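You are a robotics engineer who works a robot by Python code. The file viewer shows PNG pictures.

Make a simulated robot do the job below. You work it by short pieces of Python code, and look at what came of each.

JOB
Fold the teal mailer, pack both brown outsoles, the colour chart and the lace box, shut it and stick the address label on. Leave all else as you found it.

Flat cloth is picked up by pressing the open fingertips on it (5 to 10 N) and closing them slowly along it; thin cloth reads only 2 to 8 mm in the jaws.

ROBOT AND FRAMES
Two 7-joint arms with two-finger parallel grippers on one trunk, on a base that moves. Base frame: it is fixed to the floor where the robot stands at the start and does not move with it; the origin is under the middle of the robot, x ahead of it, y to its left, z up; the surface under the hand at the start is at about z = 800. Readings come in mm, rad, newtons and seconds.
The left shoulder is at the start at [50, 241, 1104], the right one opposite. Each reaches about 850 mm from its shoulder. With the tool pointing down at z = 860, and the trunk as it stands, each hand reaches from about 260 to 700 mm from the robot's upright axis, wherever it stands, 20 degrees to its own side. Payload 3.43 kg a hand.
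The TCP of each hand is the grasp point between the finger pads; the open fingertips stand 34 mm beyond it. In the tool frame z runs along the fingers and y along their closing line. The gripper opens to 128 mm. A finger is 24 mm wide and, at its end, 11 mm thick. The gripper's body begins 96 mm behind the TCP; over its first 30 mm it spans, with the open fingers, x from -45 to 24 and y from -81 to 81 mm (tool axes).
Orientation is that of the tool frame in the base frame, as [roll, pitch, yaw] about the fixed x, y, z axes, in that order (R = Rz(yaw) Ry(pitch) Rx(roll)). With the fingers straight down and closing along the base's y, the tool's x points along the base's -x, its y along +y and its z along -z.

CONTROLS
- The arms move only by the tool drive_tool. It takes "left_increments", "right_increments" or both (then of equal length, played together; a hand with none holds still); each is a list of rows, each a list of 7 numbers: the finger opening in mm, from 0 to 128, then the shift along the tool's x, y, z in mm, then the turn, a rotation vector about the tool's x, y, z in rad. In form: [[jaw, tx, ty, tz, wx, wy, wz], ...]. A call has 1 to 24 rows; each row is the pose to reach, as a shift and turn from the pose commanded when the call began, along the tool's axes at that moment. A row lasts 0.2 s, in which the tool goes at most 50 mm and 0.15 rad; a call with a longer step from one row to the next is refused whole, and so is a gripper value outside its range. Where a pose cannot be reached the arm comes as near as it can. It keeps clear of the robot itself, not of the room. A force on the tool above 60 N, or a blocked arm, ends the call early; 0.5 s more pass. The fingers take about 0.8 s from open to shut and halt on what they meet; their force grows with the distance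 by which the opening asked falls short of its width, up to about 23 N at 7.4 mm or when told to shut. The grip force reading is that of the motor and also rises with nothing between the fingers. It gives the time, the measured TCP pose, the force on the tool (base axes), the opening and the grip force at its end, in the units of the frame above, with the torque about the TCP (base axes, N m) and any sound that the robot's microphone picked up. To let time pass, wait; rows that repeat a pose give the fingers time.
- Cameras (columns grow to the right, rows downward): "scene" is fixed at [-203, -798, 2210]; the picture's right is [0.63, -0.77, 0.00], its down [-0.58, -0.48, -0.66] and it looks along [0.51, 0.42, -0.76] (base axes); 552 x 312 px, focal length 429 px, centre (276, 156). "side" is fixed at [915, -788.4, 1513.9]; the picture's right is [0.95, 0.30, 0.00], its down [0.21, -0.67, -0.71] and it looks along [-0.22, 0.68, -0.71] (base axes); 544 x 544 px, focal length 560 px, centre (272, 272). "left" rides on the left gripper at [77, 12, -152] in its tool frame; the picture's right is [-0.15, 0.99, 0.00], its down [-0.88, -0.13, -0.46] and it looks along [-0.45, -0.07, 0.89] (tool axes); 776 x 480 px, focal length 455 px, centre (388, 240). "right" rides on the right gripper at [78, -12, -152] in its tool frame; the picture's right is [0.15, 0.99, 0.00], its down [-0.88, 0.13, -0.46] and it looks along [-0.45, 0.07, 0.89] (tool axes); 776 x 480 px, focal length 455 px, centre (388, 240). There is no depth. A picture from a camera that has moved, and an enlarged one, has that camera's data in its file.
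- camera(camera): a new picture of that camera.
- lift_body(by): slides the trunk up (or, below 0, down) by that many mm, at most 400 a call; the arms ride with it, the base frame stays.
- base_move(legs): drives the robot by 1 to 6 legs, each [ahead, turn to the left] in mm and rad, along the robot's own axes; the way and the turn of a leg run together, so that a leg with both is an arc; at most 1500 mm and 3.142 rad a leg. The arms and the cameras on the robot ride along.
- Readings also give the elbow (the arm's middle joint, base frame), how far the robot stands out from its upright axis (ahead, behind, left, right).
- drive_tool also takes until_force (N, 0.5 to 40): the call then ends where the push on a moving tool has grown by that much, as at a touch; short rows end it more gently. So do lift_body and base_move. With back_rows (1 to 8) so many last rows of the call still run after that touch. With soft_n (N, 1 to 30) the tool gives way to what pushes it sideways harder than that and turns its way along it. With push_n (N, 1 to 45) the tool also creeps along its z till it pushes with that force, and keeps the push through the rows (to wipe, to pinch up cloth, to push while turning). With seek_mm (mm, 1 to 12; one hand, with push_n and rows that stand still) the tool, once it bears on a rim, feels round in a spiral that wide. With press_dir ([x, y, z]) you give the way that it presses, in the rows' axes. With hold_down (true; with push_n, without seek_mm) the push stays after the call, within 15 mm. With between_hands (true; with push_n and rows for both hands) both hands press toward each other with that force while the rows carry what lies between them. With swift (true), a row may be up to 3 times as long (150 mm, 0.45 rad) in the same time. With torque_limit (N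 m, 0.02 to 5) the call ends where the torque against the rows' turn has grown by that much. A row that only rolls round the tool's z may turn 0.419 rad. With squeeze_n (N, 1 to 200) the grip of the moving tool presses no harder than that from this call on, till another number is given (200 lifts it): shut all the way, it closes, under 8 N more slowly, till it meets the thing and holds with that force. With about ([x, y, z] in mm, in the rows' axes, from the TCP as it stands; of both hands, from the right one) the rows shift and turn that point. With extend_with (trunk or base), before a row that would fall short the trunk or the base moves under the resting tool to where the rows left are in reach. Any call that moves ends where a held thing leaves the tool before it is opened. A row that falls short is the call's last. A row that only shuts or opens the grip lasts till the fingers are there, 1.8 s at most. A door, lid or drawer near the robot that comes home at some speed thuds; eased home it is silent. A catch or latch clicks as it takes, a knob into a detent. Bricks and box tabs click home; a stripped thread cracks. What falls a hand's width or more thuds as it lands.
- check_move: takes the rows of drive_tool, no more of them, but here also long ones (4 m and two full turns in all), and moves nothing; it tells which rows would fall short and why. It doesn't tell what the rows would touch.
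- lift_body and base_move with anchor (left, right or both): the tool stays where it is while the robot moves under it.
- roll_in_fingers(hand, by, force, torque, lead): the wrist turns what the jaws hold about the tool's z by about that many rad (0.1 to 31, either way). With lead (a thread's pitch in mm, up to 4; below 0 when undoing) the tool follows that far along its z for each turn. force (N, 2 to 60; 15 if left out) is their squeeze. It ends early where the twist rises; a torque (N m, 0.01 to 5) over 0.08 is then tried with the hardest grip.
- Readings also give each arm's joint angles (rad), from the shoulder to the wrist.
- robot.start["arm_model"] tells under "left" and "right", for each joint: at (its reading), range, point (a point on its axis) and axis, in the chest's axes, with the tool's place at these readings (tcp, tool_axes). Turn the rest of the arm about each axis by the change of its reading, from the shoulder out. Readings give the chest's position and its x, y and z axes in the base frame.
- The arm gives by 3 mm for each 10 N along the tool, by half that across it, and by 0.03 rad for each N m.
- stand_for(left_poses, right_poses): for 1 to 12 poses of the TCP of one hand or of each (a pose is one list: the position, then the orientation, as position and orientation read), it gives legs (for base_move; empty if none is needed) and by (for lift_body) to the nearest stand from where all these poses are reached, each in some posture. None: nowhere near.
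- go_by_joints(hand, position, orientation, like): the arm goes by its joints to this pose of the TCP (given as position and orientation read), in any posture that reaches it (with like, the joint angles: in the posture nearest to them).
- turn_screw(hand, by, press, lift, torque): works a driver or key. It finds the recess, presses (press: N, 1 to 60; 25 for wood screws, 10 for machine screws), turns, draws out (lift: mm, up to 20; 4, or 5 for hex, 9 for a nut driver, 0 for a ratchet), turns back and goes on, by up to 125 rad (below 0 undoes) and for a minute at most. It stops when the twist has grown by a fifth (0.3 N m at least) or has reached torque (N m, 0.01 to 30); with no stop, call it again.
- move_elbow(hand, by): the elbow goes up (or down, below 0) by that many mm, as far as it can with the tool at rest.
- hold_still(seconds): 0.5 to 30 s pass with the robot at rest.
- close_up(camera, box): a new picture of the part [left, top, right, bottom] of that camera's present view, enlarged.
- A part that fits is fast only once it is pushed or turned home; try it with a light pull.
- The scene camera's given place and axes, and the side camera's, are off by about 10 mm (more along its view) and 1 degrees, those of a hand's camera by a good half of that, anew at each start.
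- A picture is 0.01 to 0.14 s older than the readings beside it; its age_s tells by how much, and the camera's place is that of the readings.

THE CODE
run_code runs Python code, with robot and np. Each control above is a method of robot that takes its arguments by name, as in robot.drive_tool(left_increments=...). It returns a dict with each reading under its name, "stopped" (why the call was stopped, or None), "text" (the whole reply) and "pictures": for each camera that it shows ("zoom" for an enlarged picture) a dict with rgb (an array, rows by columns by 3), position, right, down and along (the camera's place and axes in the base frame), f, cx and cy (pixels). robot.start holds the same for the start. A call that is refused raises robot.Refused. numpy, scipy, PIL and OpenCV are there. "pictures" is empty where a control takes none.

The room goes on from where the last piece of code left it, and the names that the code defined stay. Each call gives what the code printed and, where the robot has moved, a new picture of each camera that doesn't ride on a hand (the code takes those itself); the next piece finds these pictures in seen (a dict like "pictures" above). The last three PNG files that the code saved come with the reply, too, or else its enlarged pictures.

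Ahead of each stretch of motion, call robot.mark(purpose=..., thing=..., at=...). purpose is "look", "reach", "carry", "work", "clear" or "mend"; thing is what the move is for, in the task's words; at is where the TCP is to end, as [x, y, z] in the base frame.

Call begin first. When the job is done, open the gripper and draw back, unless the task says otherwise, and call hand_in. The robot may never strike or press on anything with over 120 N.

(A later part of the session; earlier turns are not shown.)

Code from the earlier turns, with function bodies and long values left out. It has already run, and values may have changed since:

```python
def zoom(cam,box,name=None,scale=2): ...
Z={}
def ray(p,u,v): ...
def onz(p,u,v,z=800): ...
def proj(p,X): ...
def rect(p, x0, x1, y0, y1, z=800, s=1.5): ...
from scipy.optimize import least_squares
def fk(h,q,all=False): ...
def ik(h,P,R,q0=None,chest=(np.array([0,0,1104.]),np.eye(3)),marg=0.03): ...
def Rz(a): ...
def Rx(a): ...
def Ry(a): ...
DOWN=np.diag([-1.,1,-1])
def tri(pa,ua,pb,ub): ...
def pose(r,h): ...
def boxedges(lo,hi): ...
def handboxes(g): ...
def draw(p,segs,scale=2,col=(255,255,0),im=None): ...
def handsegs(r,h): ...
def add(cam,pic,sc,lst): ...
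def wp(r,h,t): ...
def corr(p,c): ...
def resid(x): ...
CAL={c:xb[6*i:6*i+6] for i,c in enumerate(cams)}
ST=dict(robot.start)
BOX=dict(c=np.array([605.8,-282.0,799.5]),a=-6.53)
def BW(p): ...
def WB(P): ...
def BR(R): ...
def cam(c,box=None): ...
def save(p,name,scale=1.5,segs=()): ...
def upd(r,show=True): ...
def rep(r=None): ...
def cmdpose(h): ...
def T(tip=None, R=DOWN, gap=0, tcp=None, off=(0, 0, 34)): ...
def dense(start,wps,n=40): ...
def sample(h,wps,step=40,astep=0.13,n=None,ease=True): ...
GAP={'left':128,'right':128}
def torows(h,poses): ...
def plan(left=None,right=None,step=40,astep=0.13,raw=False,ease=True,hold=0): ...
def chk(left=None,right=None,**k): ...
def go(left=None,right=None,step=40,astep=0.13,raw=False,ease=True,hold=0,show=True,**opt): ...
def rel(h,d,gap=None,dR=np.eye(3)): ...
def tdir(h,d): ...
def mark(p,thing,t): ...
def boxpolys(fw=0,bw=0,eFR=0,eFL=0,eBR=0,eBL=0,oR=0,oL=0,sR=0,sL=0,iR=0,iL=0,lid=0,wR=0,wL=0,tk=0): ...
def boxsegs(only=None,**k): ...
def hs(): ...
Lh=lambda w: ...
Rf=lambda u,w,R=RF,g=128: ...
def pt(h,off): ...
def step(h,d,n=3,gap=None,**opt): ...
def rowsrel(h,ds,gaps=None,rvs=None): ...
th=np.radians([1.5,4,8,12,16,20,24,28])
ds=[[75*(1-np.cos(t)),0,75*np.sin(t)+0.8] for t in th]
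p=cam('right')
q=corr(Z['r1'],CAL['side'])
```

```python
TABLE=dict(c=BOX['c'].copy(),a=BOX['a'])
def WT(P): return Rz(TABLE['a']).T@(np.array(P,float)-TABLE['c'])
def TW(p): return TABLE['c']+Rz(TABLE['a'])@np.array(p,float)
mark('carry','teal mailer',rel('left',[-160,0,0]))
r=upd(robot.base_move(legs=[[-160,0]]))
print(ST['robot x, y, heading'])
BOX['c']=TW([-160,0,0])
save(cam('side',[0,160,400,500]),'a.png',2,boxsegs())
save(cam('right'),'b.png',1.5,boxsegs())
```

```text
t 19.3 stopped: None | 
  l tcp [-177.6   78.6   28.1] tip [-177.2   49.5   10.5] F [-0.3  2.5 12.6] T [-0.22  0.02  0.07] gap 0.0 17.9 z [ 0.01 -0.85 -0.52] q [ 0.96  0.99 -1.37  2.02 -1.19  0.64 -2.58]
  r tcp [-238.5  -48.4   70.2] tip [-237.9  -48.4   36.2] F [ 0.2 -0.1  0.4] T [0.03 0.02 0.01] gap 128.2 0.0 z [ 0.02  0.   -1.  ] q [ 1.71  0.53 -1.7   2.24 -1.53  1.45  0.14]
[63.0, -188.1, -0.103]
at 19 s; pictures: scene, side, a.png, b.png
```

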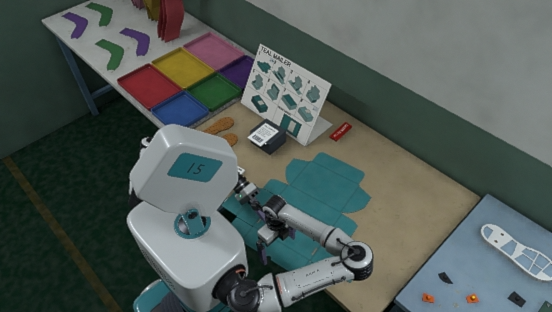

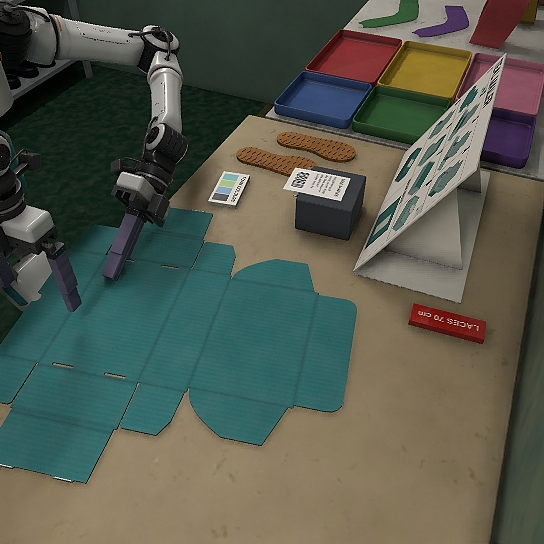

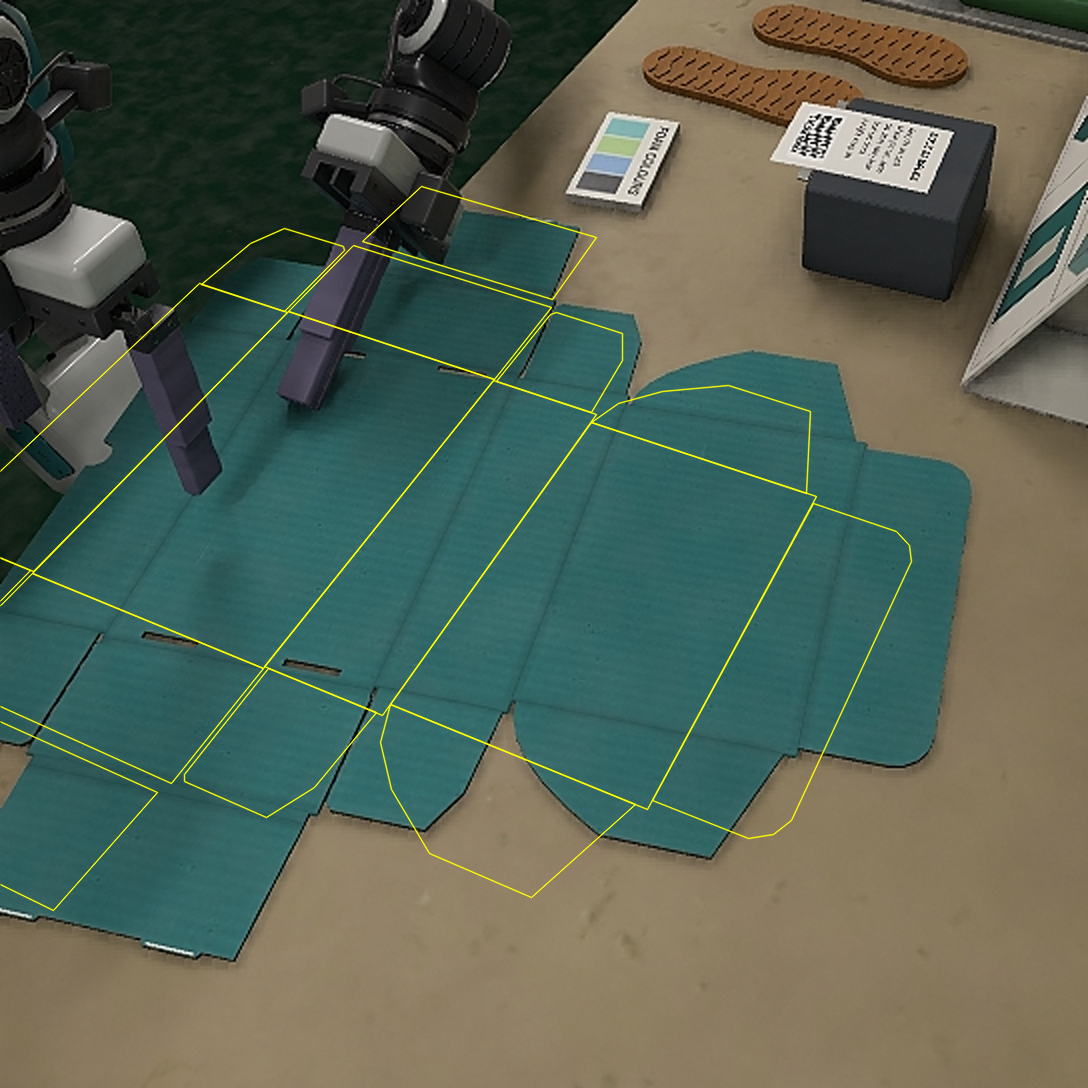

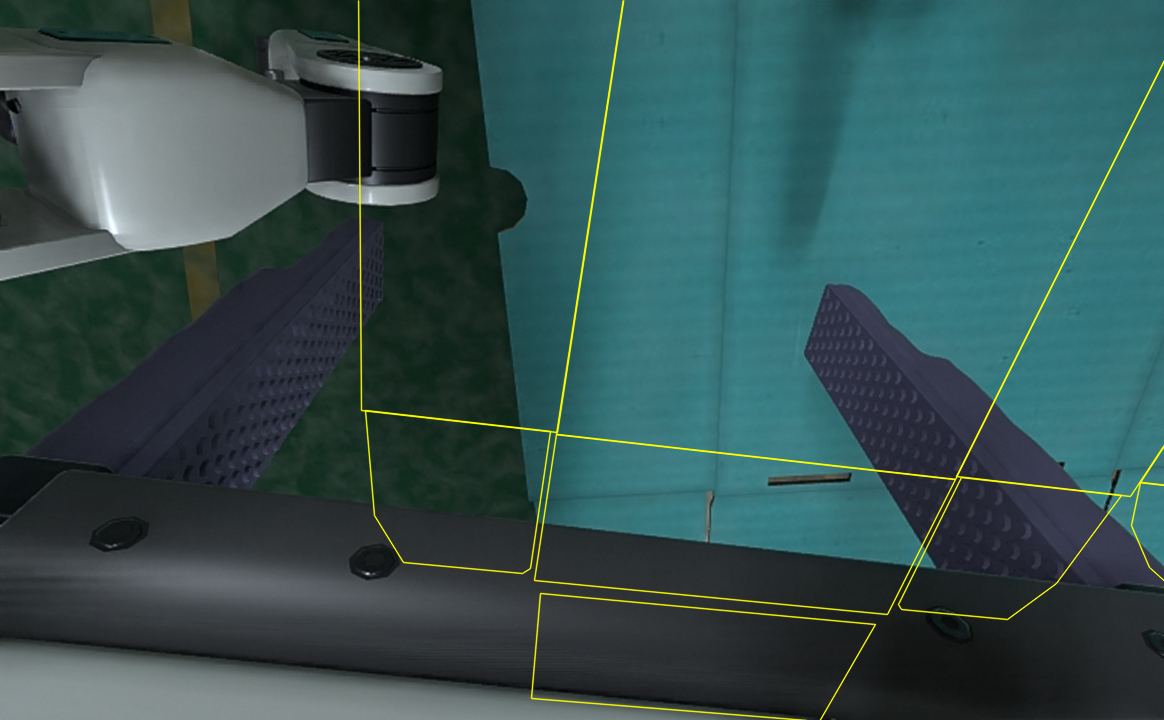

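```python
ANG={}
def fit(obsl,free=(),pose_free=True,verbose=True,prior=None):
    # obsl: list of (pic,scale,[(uv,panel,index),...]); fits box x,y,yaw and named angles
    x0=np.r_[BOX['c'][:2],BOX['a'],[ANG.get(k,0) for k in free]]
    def f(x):
        A=dict(ANG); A.update(dict(zip(free,x[3:]))); pol=boxpolys(**A); out=[]
        for pic,sc,L in obsl:
            for uv,pn,i in L:
                pb=pol[pn][i] if isinstance(i,int) else pol[pn][i[0]]*(1-i[2])+pol[pn][i[1]]*i[2]
                X=np.r_[x[:2],BOX['c'][2]]+Rz(x[2])@pb
                out+=list((proj(pic,X)-np.array(uv)/sc)*((X-pic['position'])@pic['along'])/pic['f'])
        out+=list((x[:3]-x0[:3])*(0.003 if pose_free else 30))+list((x[3:]-x0[3:])*0.003)
        return np.array(out)
    s=least_squares(f,x0); BOX['c']=np.r_[s.x[:2],BOX['c'][2]]; BOX['a']=s.x[2]; ANG.update(dict(zip(free,s.x[3:])))
    if verbose: print('box',BOX['c'],round(BOX['a'],2),'table frame',WT(BOX['c']),round(BOX['a']-TABLE['a'],2),{k:round(float(v),1) for k,v in ANG.items()},'res',np.abs(s.fun).max().round(1),np.sqrt(np.mean(s.fun**2)).round(2))
p=cam('side',[0,160,400,500]); q=cam('right')
fit([(p,2,[((235,959),'iR',2),((425,829),'eBR',3),((710,857),'wR',4),((836,364),'wL',4),((752,351),'wL',3),((579,228),'iL',2),((632,314),'eBL',3),((372,689),'base',1)]),(q,1.5,[((527,500),'front',1)])])
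print('left tip',pt('left',(0,11,34)),'right pad',pt('right',(0,-64,34)))
for v in(-285,-205,-126,0,126,205,285): print(v,'table edge at u', [round(u,1) for u in np.arange(-200,50,.5) if abs(WT(BW([u,v,0]))[0]+206.5)<.3][:1])
save(p,'a.png',2,boxsegs()); save(cam('left'),'b.png',1.5,boxsegs())
```

```text
box [ 487.02 -273.23  800.  ] 4.87 table frame [-119.01   -4.79    0.  ] 11.4 {} res 1.5 0.74
left tip [-45.14  70.32   1.09] right pad [-187.92   -6.91   34.95]
-285 table edge at u [np.float64(-147.0)]
-205 table edge at u [np.float64(-130.5)]
-126 table edge at u [np.float64(-114.5)]
0 table edge at u [np.float64(-89.5)]
126 table edge at u [np.float64(-64.0)]
205 table edge at u [np.float64(-48.0)]
285 table edge at u [np.float64(-32.0)]
at 19 s; pictures: a.png, b.png
```

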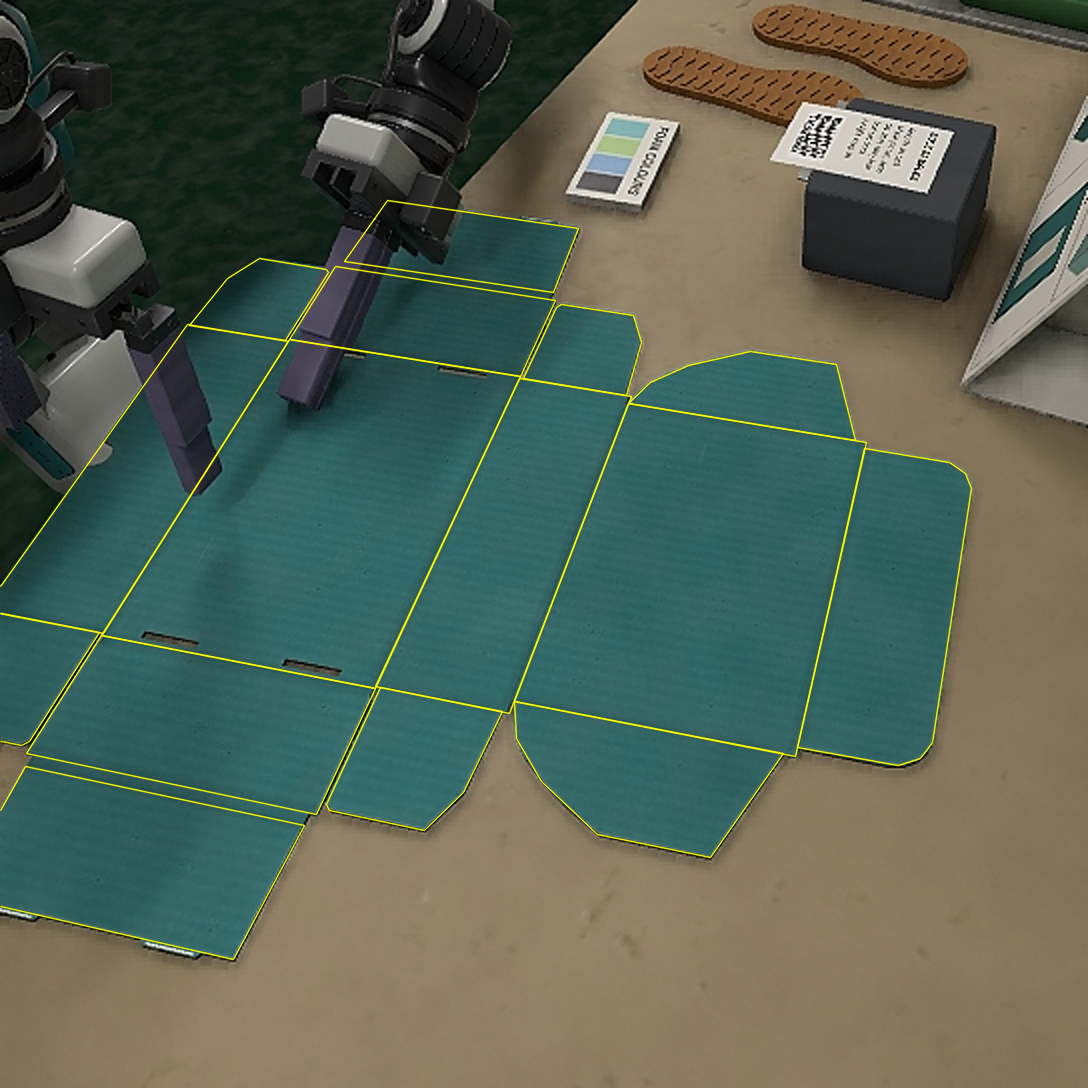

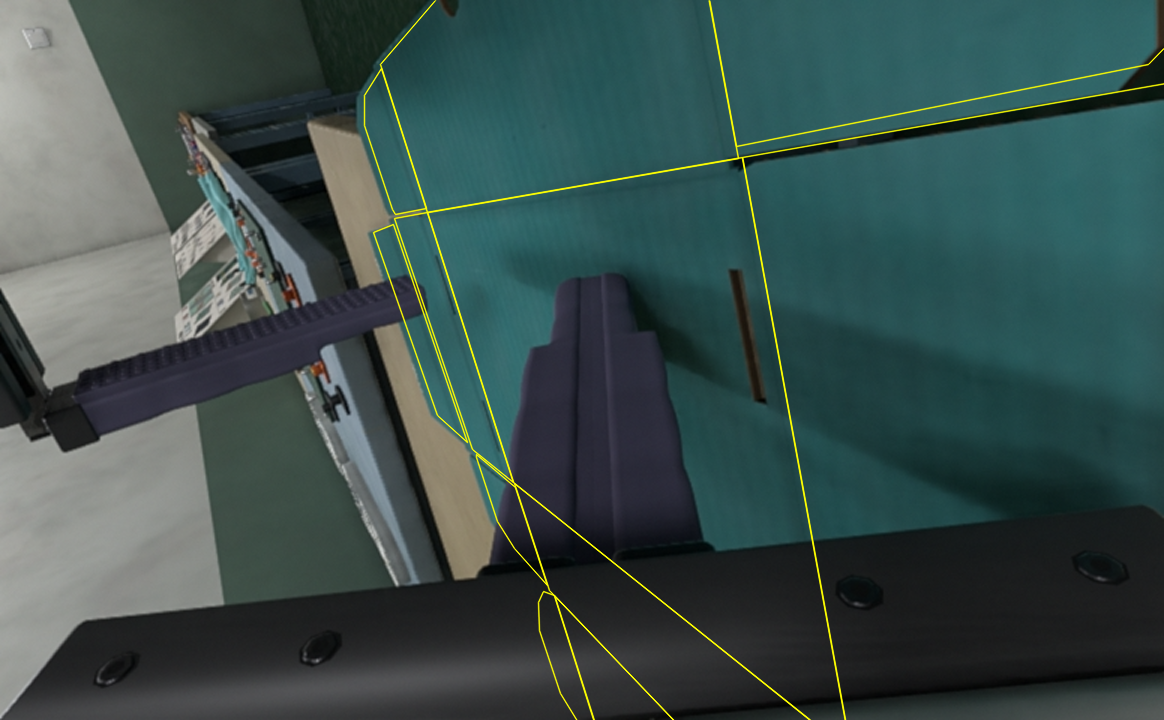

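```python
def RT(tau): return Ry(-tau)@Rz(-90)@DOWN
def fwpose(th,tau,g,v=-45,back=0,dep=25):
    t=np.radians(th); e=np.array([-82.5-75.2*np.cos(t)-1.2*np.sin(t)-back,v,1.2-1.2*np.cos(t)+75.2*np.sin(t)])
    return T(e,RT(tau),g,off=(0,-g/2,34-dep))
path1=[T([-180,-45,18],RT(18),128,off=(0,-64,34)),fwpose(0,20,128,back=4)]
path2=[fwpose(t,20,128,back=b) for t,b in((3,1),(8,0.3),(15,0),(22,0),(30,0),(38,0),(45,0))]
chk(right=path1+path2)
mark('reach','teal mailer',path1[-1])
r=go(right=path1,step=25)
print(pt('right',(0,-64,9)))
mark('work','teal mailer',path2[-1])
r=go(right=path2,step=8,hold=2)
print(pt('right',(0,-64,9)))
p=cam('side',[0,160,400,500]);save(p,'a.png',2,boxsegs(fw=45)); save(cam('right'),'b.png',1.5,boxsegs(fw=45))
```

```text
7 rows: every row is in reach
t 20.9 stopped: None | right joints allow a turn about the tool's z of: [3.316, -3.665]
  l tcp [-41.9  93.2  28.6] tip [-47.2  64.6  11.1] F [0.8 0.3 3. ] T [-0.07 -0.    0.01] gap 0.0 17.4 z [-0.16 -0.84 -0.52] q [ 0.96  0.99 -1.37  2.03 -1.19  0.64 -2.58]
  r tcp [-104.4  -46.1   29.1] tip [-92.9 -46.1  -2.9] F [-0.3 -0.6 -1.4] T [-0.01 -0.01  0.01] gap 128.2 0.0 z [ 0.34 -0.   -0.94] q [ 1.64  0.63 -1.87  2.45 -2.08  1.4   0.13]
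[-161.57  -46.18   -1.05]
t 23.2 stopped: None | right joints allow a turn about the tool's z of: [3.142, -3.142]
  l tcp [-38.2  92.   30.4] tip [-43.1  63.3  12.9] F [4.  1.  5.7] T [-0.09 -0.11  0.17] gap 0.0 18.0 z [-0.14 -0.84 -0.52] q [ 0.96  0.99 -1.37  2.02 -1.2   0.63 -2.58]
  r tcp [-81.1 -46.3  84.1] tip [-69.7 -46.3  52.1] F [-4.3 -3.  -2.5] T [-0.1   0.06  0.21] gap 128.2 0.1 z [ 0.34 -0.   -0.94] q [ 1.76  0.65 -1.76  2.39 -1.86  1.41  0.02]
[-138.36  -46.59   54.07]
at 23 s; pictures: scene, side, a.png, b.png
```

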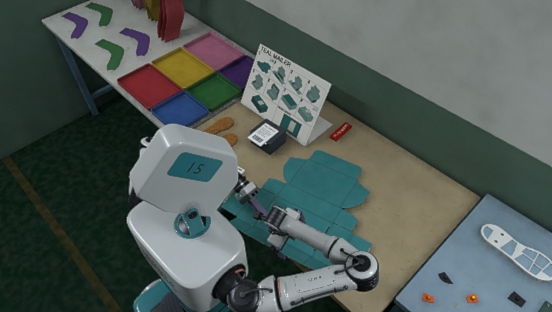

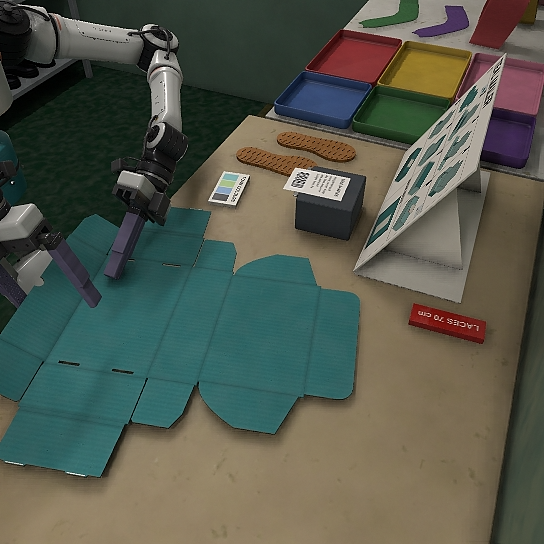

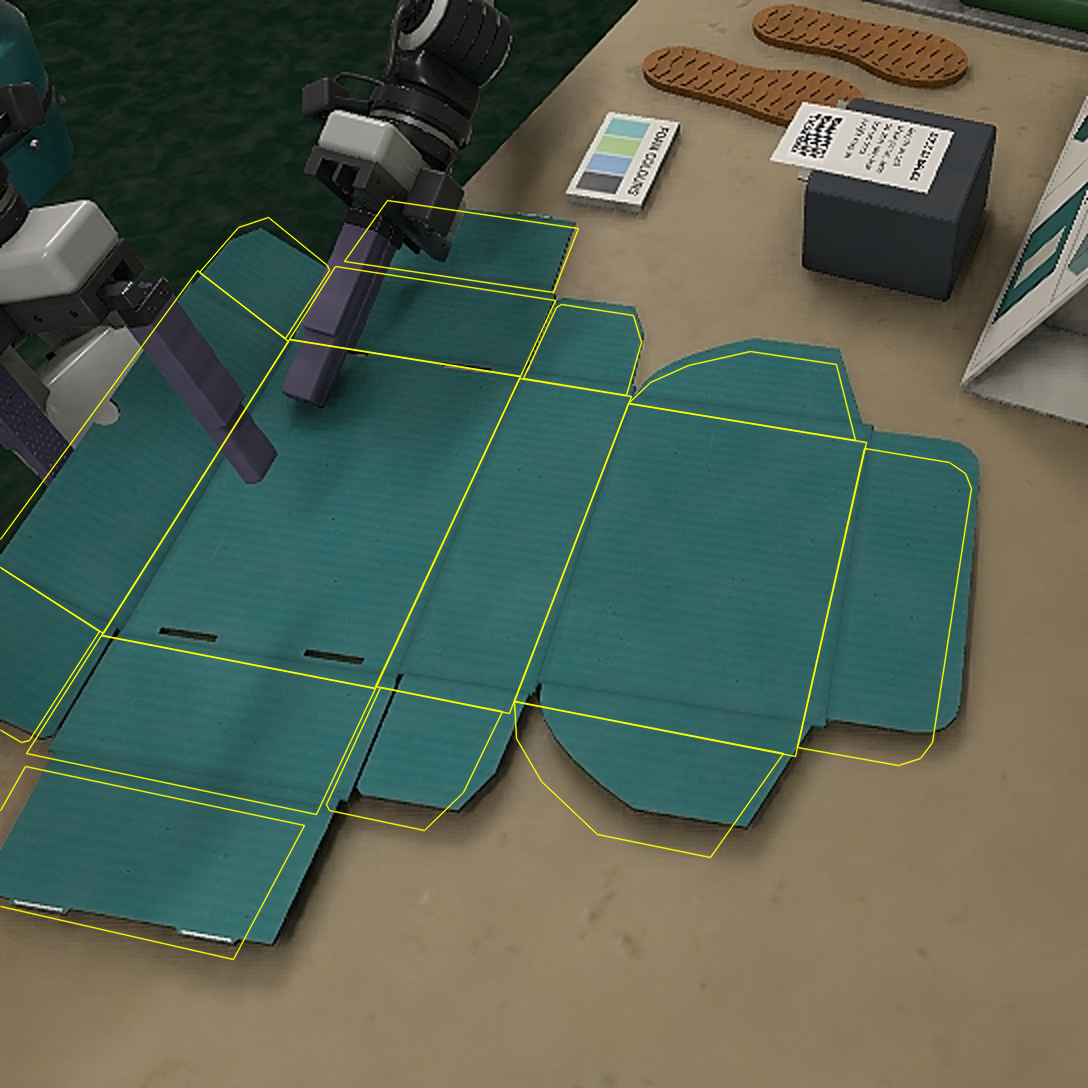

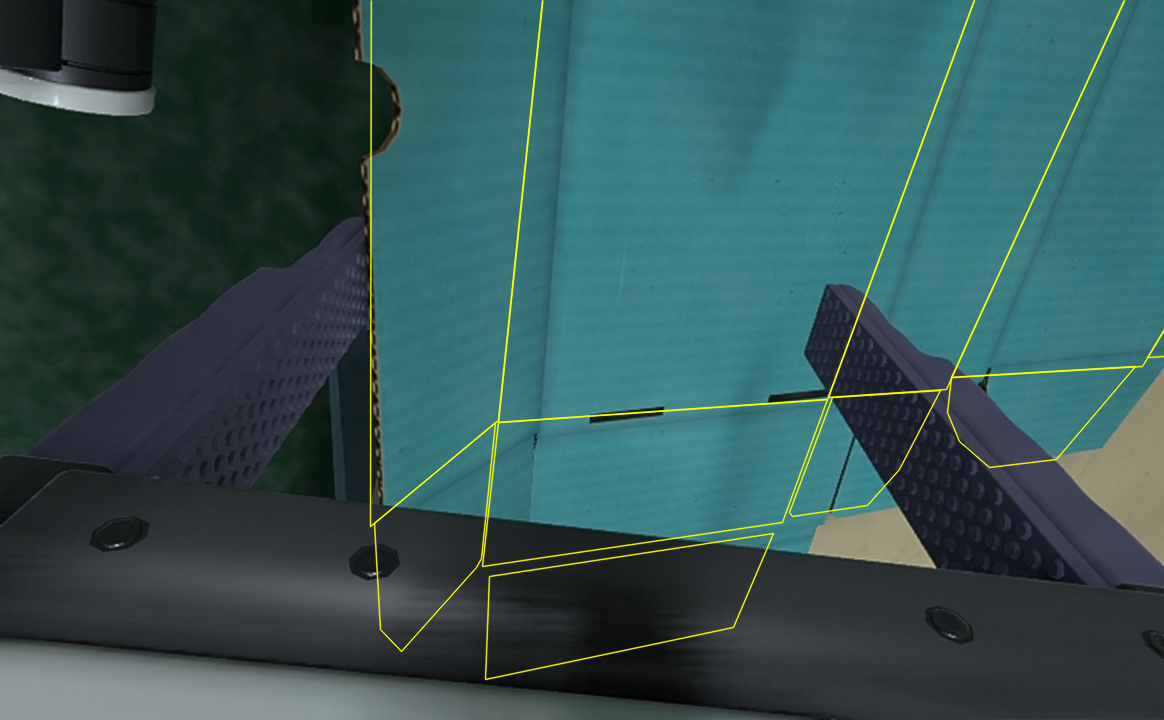

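```python
mark('work','teal mailer',rel('left',[0,0,-2]))
def press(h,n=16,rows=5,d=(0,0,0),dirn=(0,0,-1)):
    return upd(robot.drive_tool(**{h+'_increments':[[GAP[h]]+tdir(h,d)+[0,0,0]]*rows},push_n=n,press_dir=tdir(h,dirn),hold_down=True))
r=press('left',18)
p=cam('side',[0,160,400,500]);save(p,'a.png',2); q=cam('right'); save(q,'b.png',1.5); ql=cam('left'); save(ql,'c.png',1.5)
```

```text
t 24.4 stopped: None | left joints allow a turn about the tool's z of: [0.349, -6.283]
  l tcp [-37.3  93.4  27.6] tip [-42.4  64.5  10.4] F [ 3.2  4.  15.8] T [-0.28 -0.02  0.06] gap 0.0 18.1 z [-0.15 -0.85 -0.51] q [ 0.93  0.99 -1.36  2.01 -1.18  0.63 -2.62]
  r tcp [-81.  -45.7  84.7] tip [-69.4 -45.8  52.7] F [-3.  -2.1 -2.7] T [-0.14 -0.03  0.15] gap 128.2 0.1 z [ 0.34 -0.   -0.94] q [ 1.76  0.65 -1.76  2.39 -1.87  1.41  0.02]
at 24 s; pictures: scene, side, a.png, b.png, c.png
```

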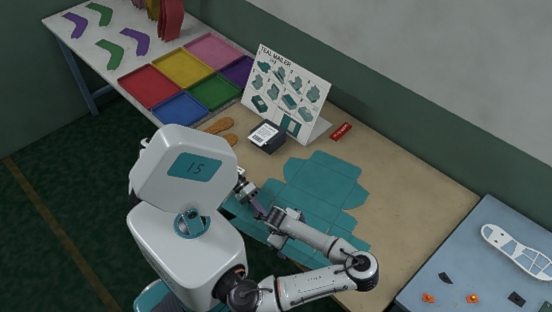

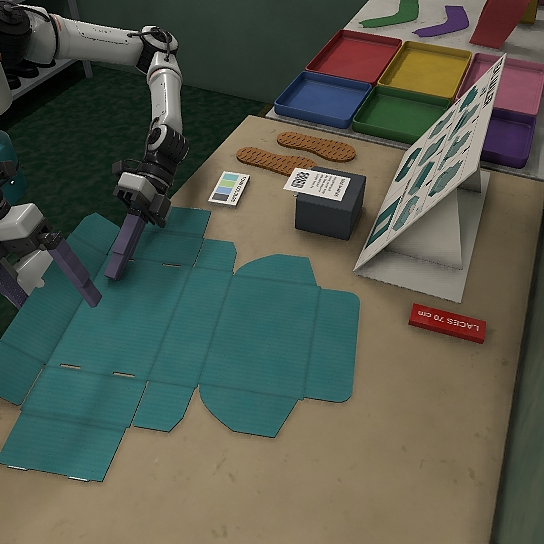

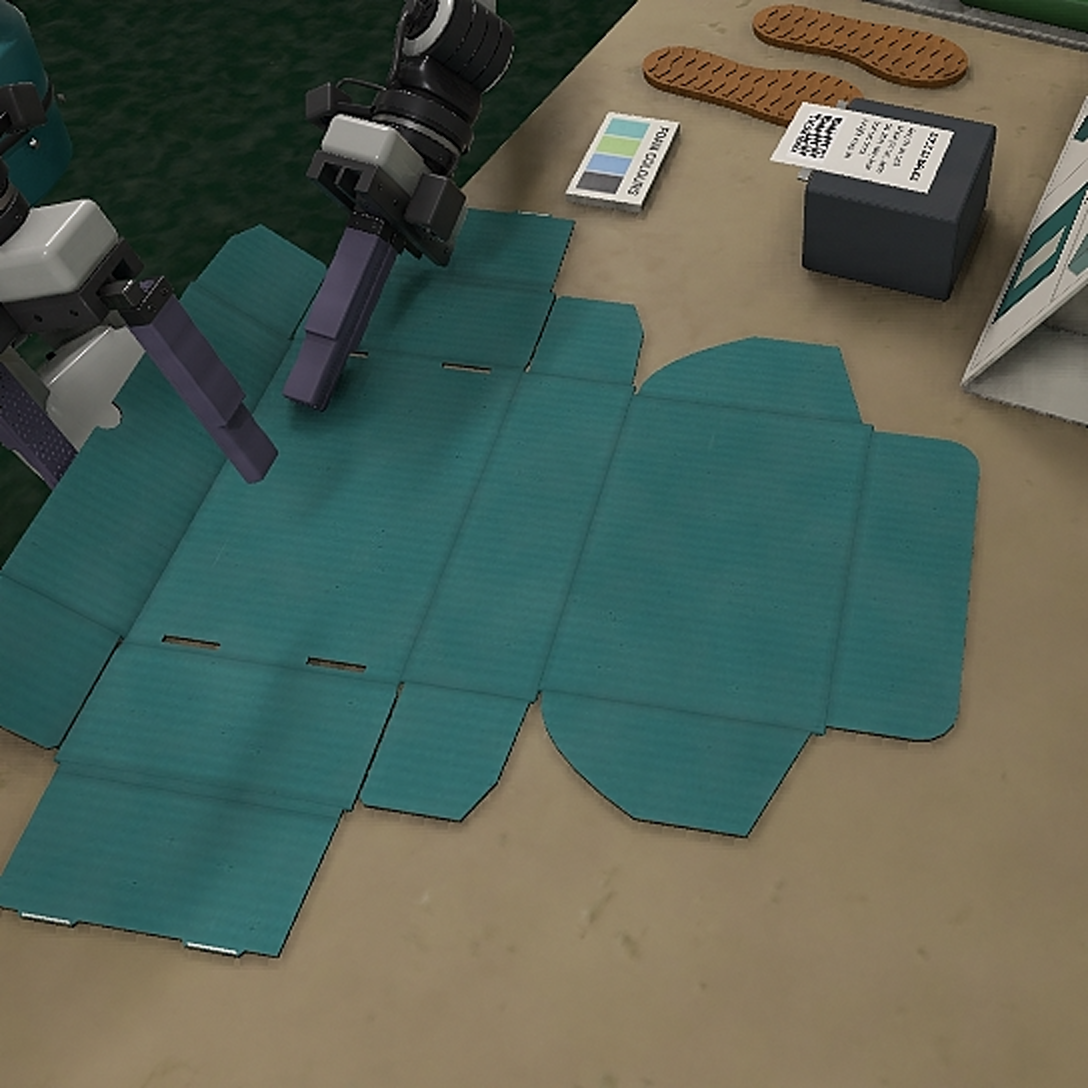

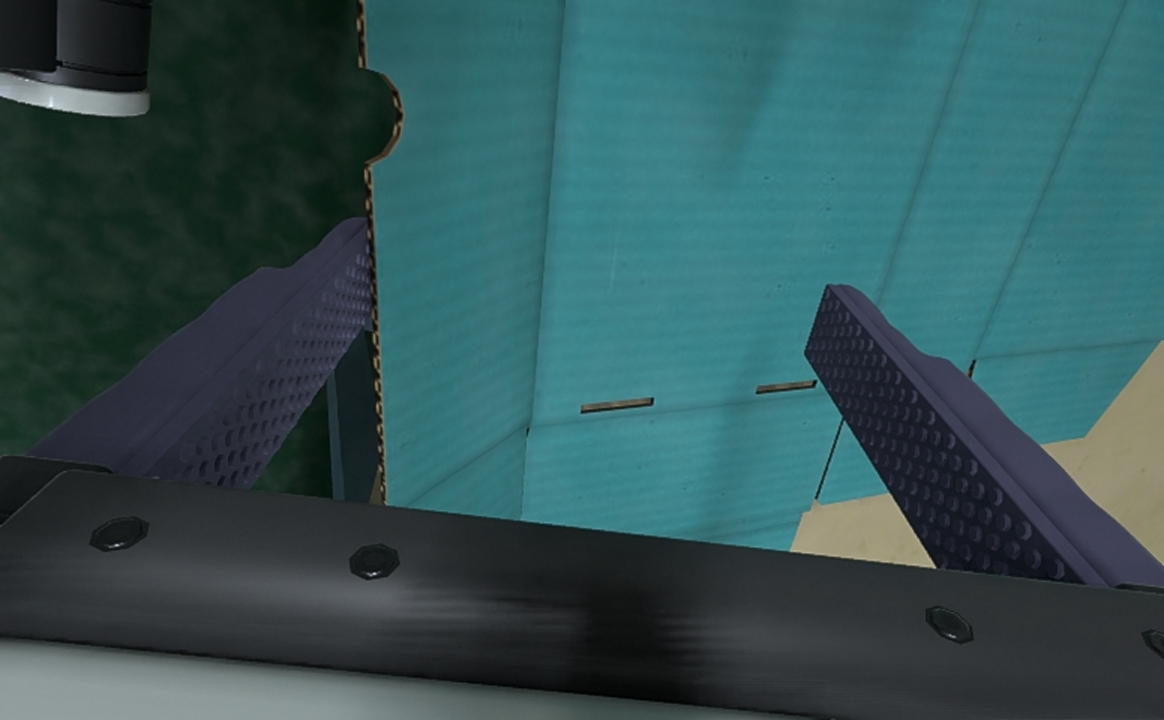

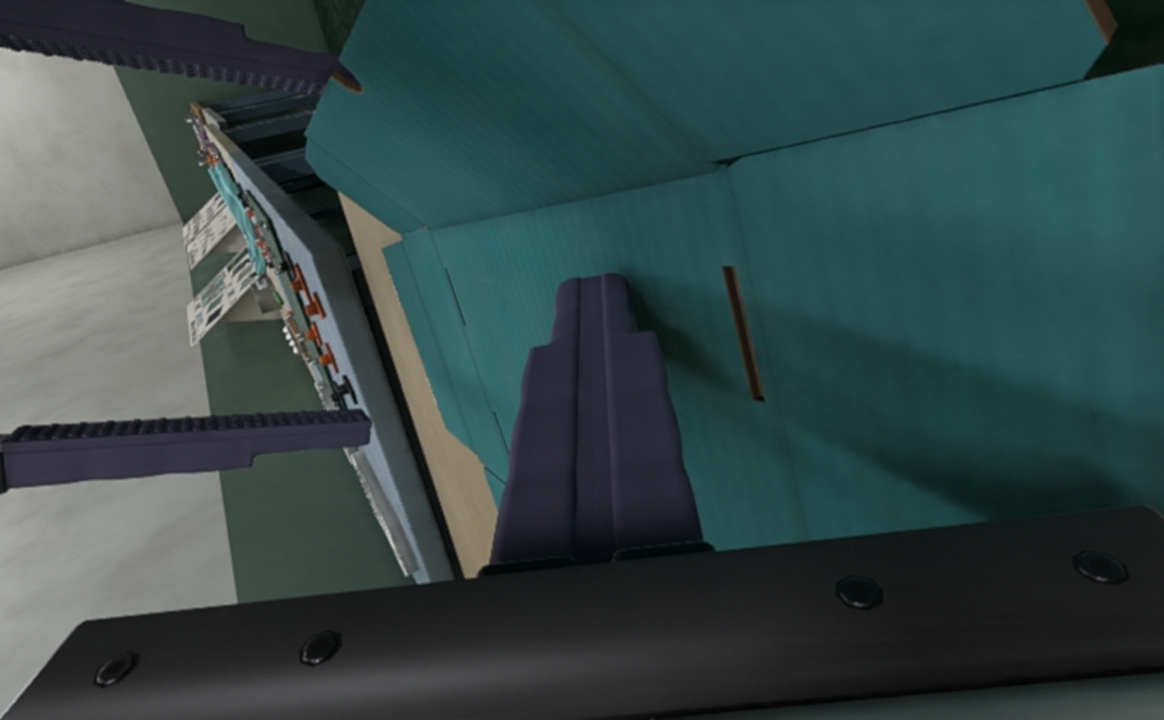

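```python
fit([(p,2,[((279,956),'iR',2),((461,820),'eBR',3),((748,836),'wR',4),((839,347),'wL',4),((756,337),'wL',3),((574,221),'iL',2),((634,305),'eBL',3),((398,683),'base',1),((259,224),'eFL',3),((231,237),'eFL',4),((188,286),'front',2)]),(q,1.5,[((533,428),'base',0),((374,168),'front',(1,2,0.455)),((366,67),'front',(1,2,0.545))])],free=['fw'])
print('left tip',pt('left',(0,11,34)),'right pad',pt('right',(0,-64,9)),pt('right',(0,-64,34)))
save(p,'a.png',2,boxsegs(**ANG))
```

```text
box [ 495.02 -270.26  800.  ] 7.55 table frame [-111.39   -0.94    0.  ] 14.08 {'fw': 37.2} res 2.7 1.1
left tip [-46.17  69.91   0.94] right pad [-148.38  -41.14   54.38] [-139.85  -41.61   30.88]
at 24 s; pictures: a.png
```

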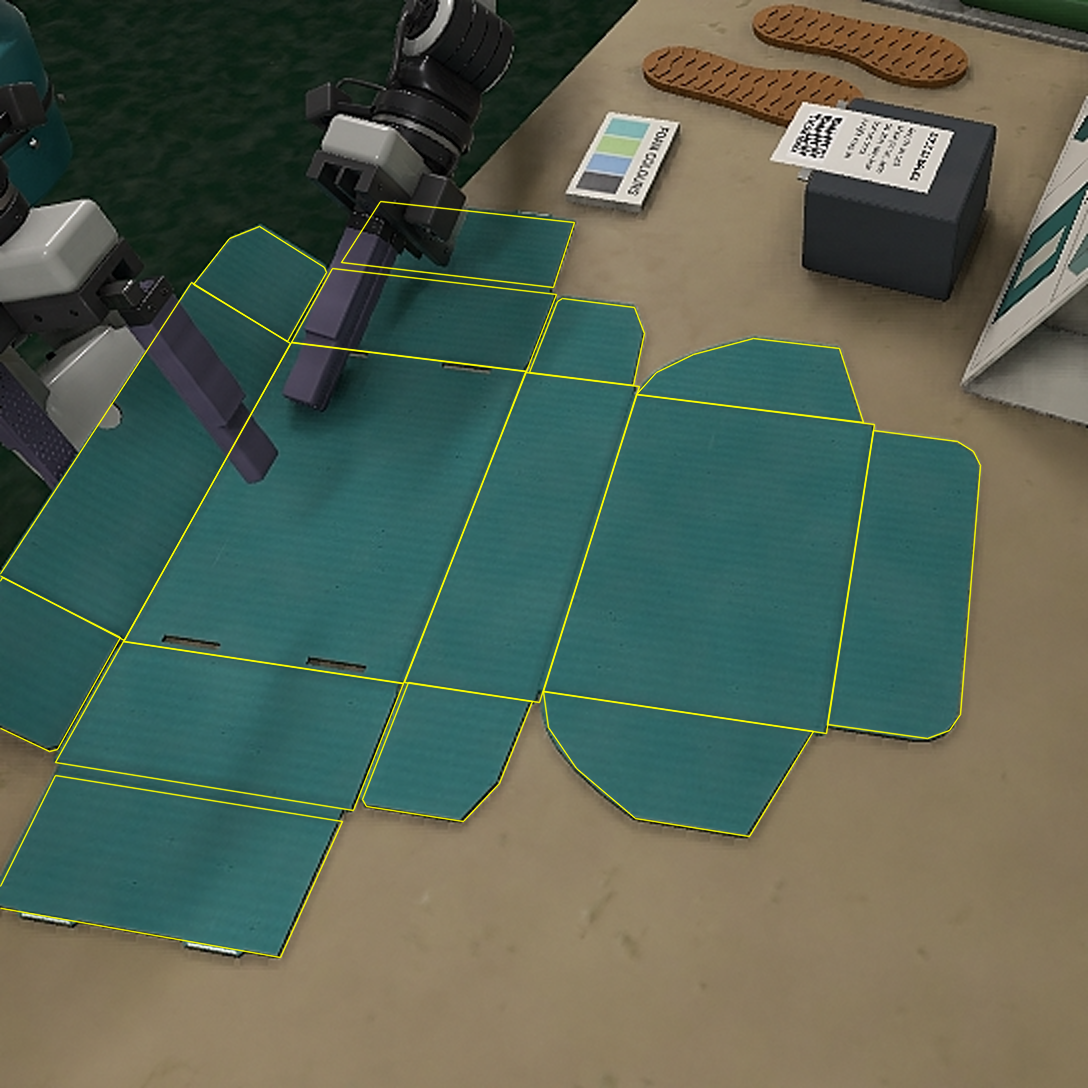

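```python
def hb(g):
    return {'f1':((-12,g/2,-4),(12,g/2+11,34)),'f2':((-12,-g/2-11,-4),(12,-g/2,34)),'r1':((-15,g/2,-100),(15,g/2+16,-4)),'r2':((-15,-g/2-16,-100),(15,-g/2,-4)),
      'body':((-24,-63,-140),(24,63,-96)),'motor':((-45,-22,-135),(-20,22,-96)),'wrist':((-38,-38,-205),(38,38,-135)),'joint':((-45,-45,-280),(45,45,-195)),'cam':((30,-30,-182),(98,30,-140))}
def polypts(P,d=4):
    out=[]; c=P.mean(0)
    for i in range(len(P)):
        a,b=P[i-1],P[i]; n=int(np.linalg.norm(a-b)/d)+2; m=int(max(np.linalg.norm(a-c),np.linalg.norm(b-c))/(2*d))+2
        e=a+(b-a)*np.linspace(0,1,n)[:,None]
        out.append((c+(e[None]-c)*np.linspace(0,1,m)[:,None,None]).reshape(-1,3))
    return np.vstack(out)
def clear(t,lim=25,skip=(),**ang):
    A=dict(ANG); A.update(ang); P,R,g=t; res=[]
    for n,pl in boxpolys(**A).items():
        if n in skip: continue
        X=(polypts(pl)@Rz(BOX['a']).T+BOX['c']-P)@R
        for k,(lo,hi) in hb(g).items():
            d=np.maximum(np.array(lo)-X,X-np.array(hi)); s=np.linalg.norm(np.maximum(d,0),axis=1)+np.minimum(d.max(1),0)
            if s.min()<lim: res.append((round(float(s.min()),1),n,k))
    return sorted(res)[:7]
def cur(h): P,R=pose(ST,h); return (P,R,ST[h+'_finger_gap'])
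for a in (90,112,120,130): print(a,clear(cur('left'),fw=a,skip=('base',)))
def fwc(th,g,v,r=60,tau=0):
    t=np.radians(th); e=[-82.5-r*np.cos(t)-1.5*np.sin(t),v,1.2+r*np.sin(t)]
    return T(e,RT(tau),g,off=(0,-g/2,34))
path=[fwpose(45,20,128,v=-38,dep=15),fwpose(53,18,120,v=-33,dep=15),fwpose(61,15,100,v=-28,dep=15),fwpose(70,11,75,v=-22,dep=15),fwpose(80,5,55,v=-12,dep=15),fwc(90,50,0),fwc(98,50,5),fwc(105,50,8),fwc(112,50,10)]
chk(right=path)
mark('work','teal mailer',path[-1])
r=go(right=path,step=12,astep=.06,hold=2)
save(cam('side',[0,160,300,460]),'a.png',1.6,boxsegs(fw=112))
r=go(right=[fwc(100,50,10),fwc(88,50,10)],step=10,hold=2)
p=cam('side',[0,160,400,500]);save(p,'b.png',2,boxsegs(fw=90)); q=cam('right'); save(q,'c.png',1.5,boxsegs(fw=90))
```

```text
90 [(19.9, 'iL', 'body'), (20.1, 'oL', 'body'), (21.4, 'oL', 'r1'), (21.8, 'front', 'f2'), (23.2, 'front', 'f1')]
112 [(7.2, 'eFL', 'r2'), (7.4, 'front', 'r2'), (12.5, 'eFL', 'body'), (12.9, 'front', 'f2'), (14.0, 'eFL', 'r1'), (14.5, 'front', 'r1'), (17.8, 'front', 'f1')]
120 [(-2.0, 'eFL', 'r2'), (-1.0, 'front', 'r2'), (4.2, 'eFL', 'r1'), (6.5, 'eFL', 'body'), (6.7, 'front', 'f2'), (7.2, 'front', 'r1'), (12.7, 'front', 'f1')]
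130 [(-7.8, 'eFL', 'r2'), (-7.4, 'front', 'r2'), (-5.5, 'eFL', 'r1'), (-0.6, 'front', 'r1'), (0.1, 'front', 'f2'), (1.0, 'eFL', 'body'), (6.0, 'front', 'f1')]
5 rows: every row is in reach
t 27.9 stopped: None | right joints allow a turn about the tool's z of: [3.84, -2.618]
  l tcp [-41.2  93.1  27.3] tip [-47.6  64.4  10.3] F [ 3.6  3.9 17.8] T [-0.35  0.04  0.1 ] gap 0.0 17.8 z [-0.19 -0.84 -0.5 ] q [ 0.93  0.99 -1.36  2.01 -1.17  0.63 -2.63]
  r tcp [-37.9  10.1  91.5] tip [-38.1  10.3  57.5] F [-3.2  0.1 -0.6] T [-0.04  0.12  0.03] gap 50.6 2.2 z [-0.01  0.01 -1.  ] q [ 1.73  0.36 -1.68  1.82 -1.43  1.48 -0.36]
t 29.2 stopped: None | right joints allow a turn about the tool's z of: [3.316, -2.618]
  l tcp [-41.2  93.1  27.3] tip [-47.6  64.4  10.3] F [ 3.1  3.8 18.8] T [-0.32  0.06  0.1 ] gap 0.0 17.4 z [-0.19 -0.84 -0.5 ] q [ 0.93  0.99 -1.36  2.01 -1.17  0.63 -2.63]
  r tcp [-60.9  11.4  95.4] tip [-60.7  11.4  61.4] F [-2.4  1.2 -1.4] T [ 0.01 -0.02 -0.01] gap 50.0 0.5 z [ 0.01  0.   -1.  ] q [ 1.74  0.39 -1.68  1.92 -1.44  1.48 -0.28]
at 29 s; pictures: scene, side, a.png, b.png, c.png
```

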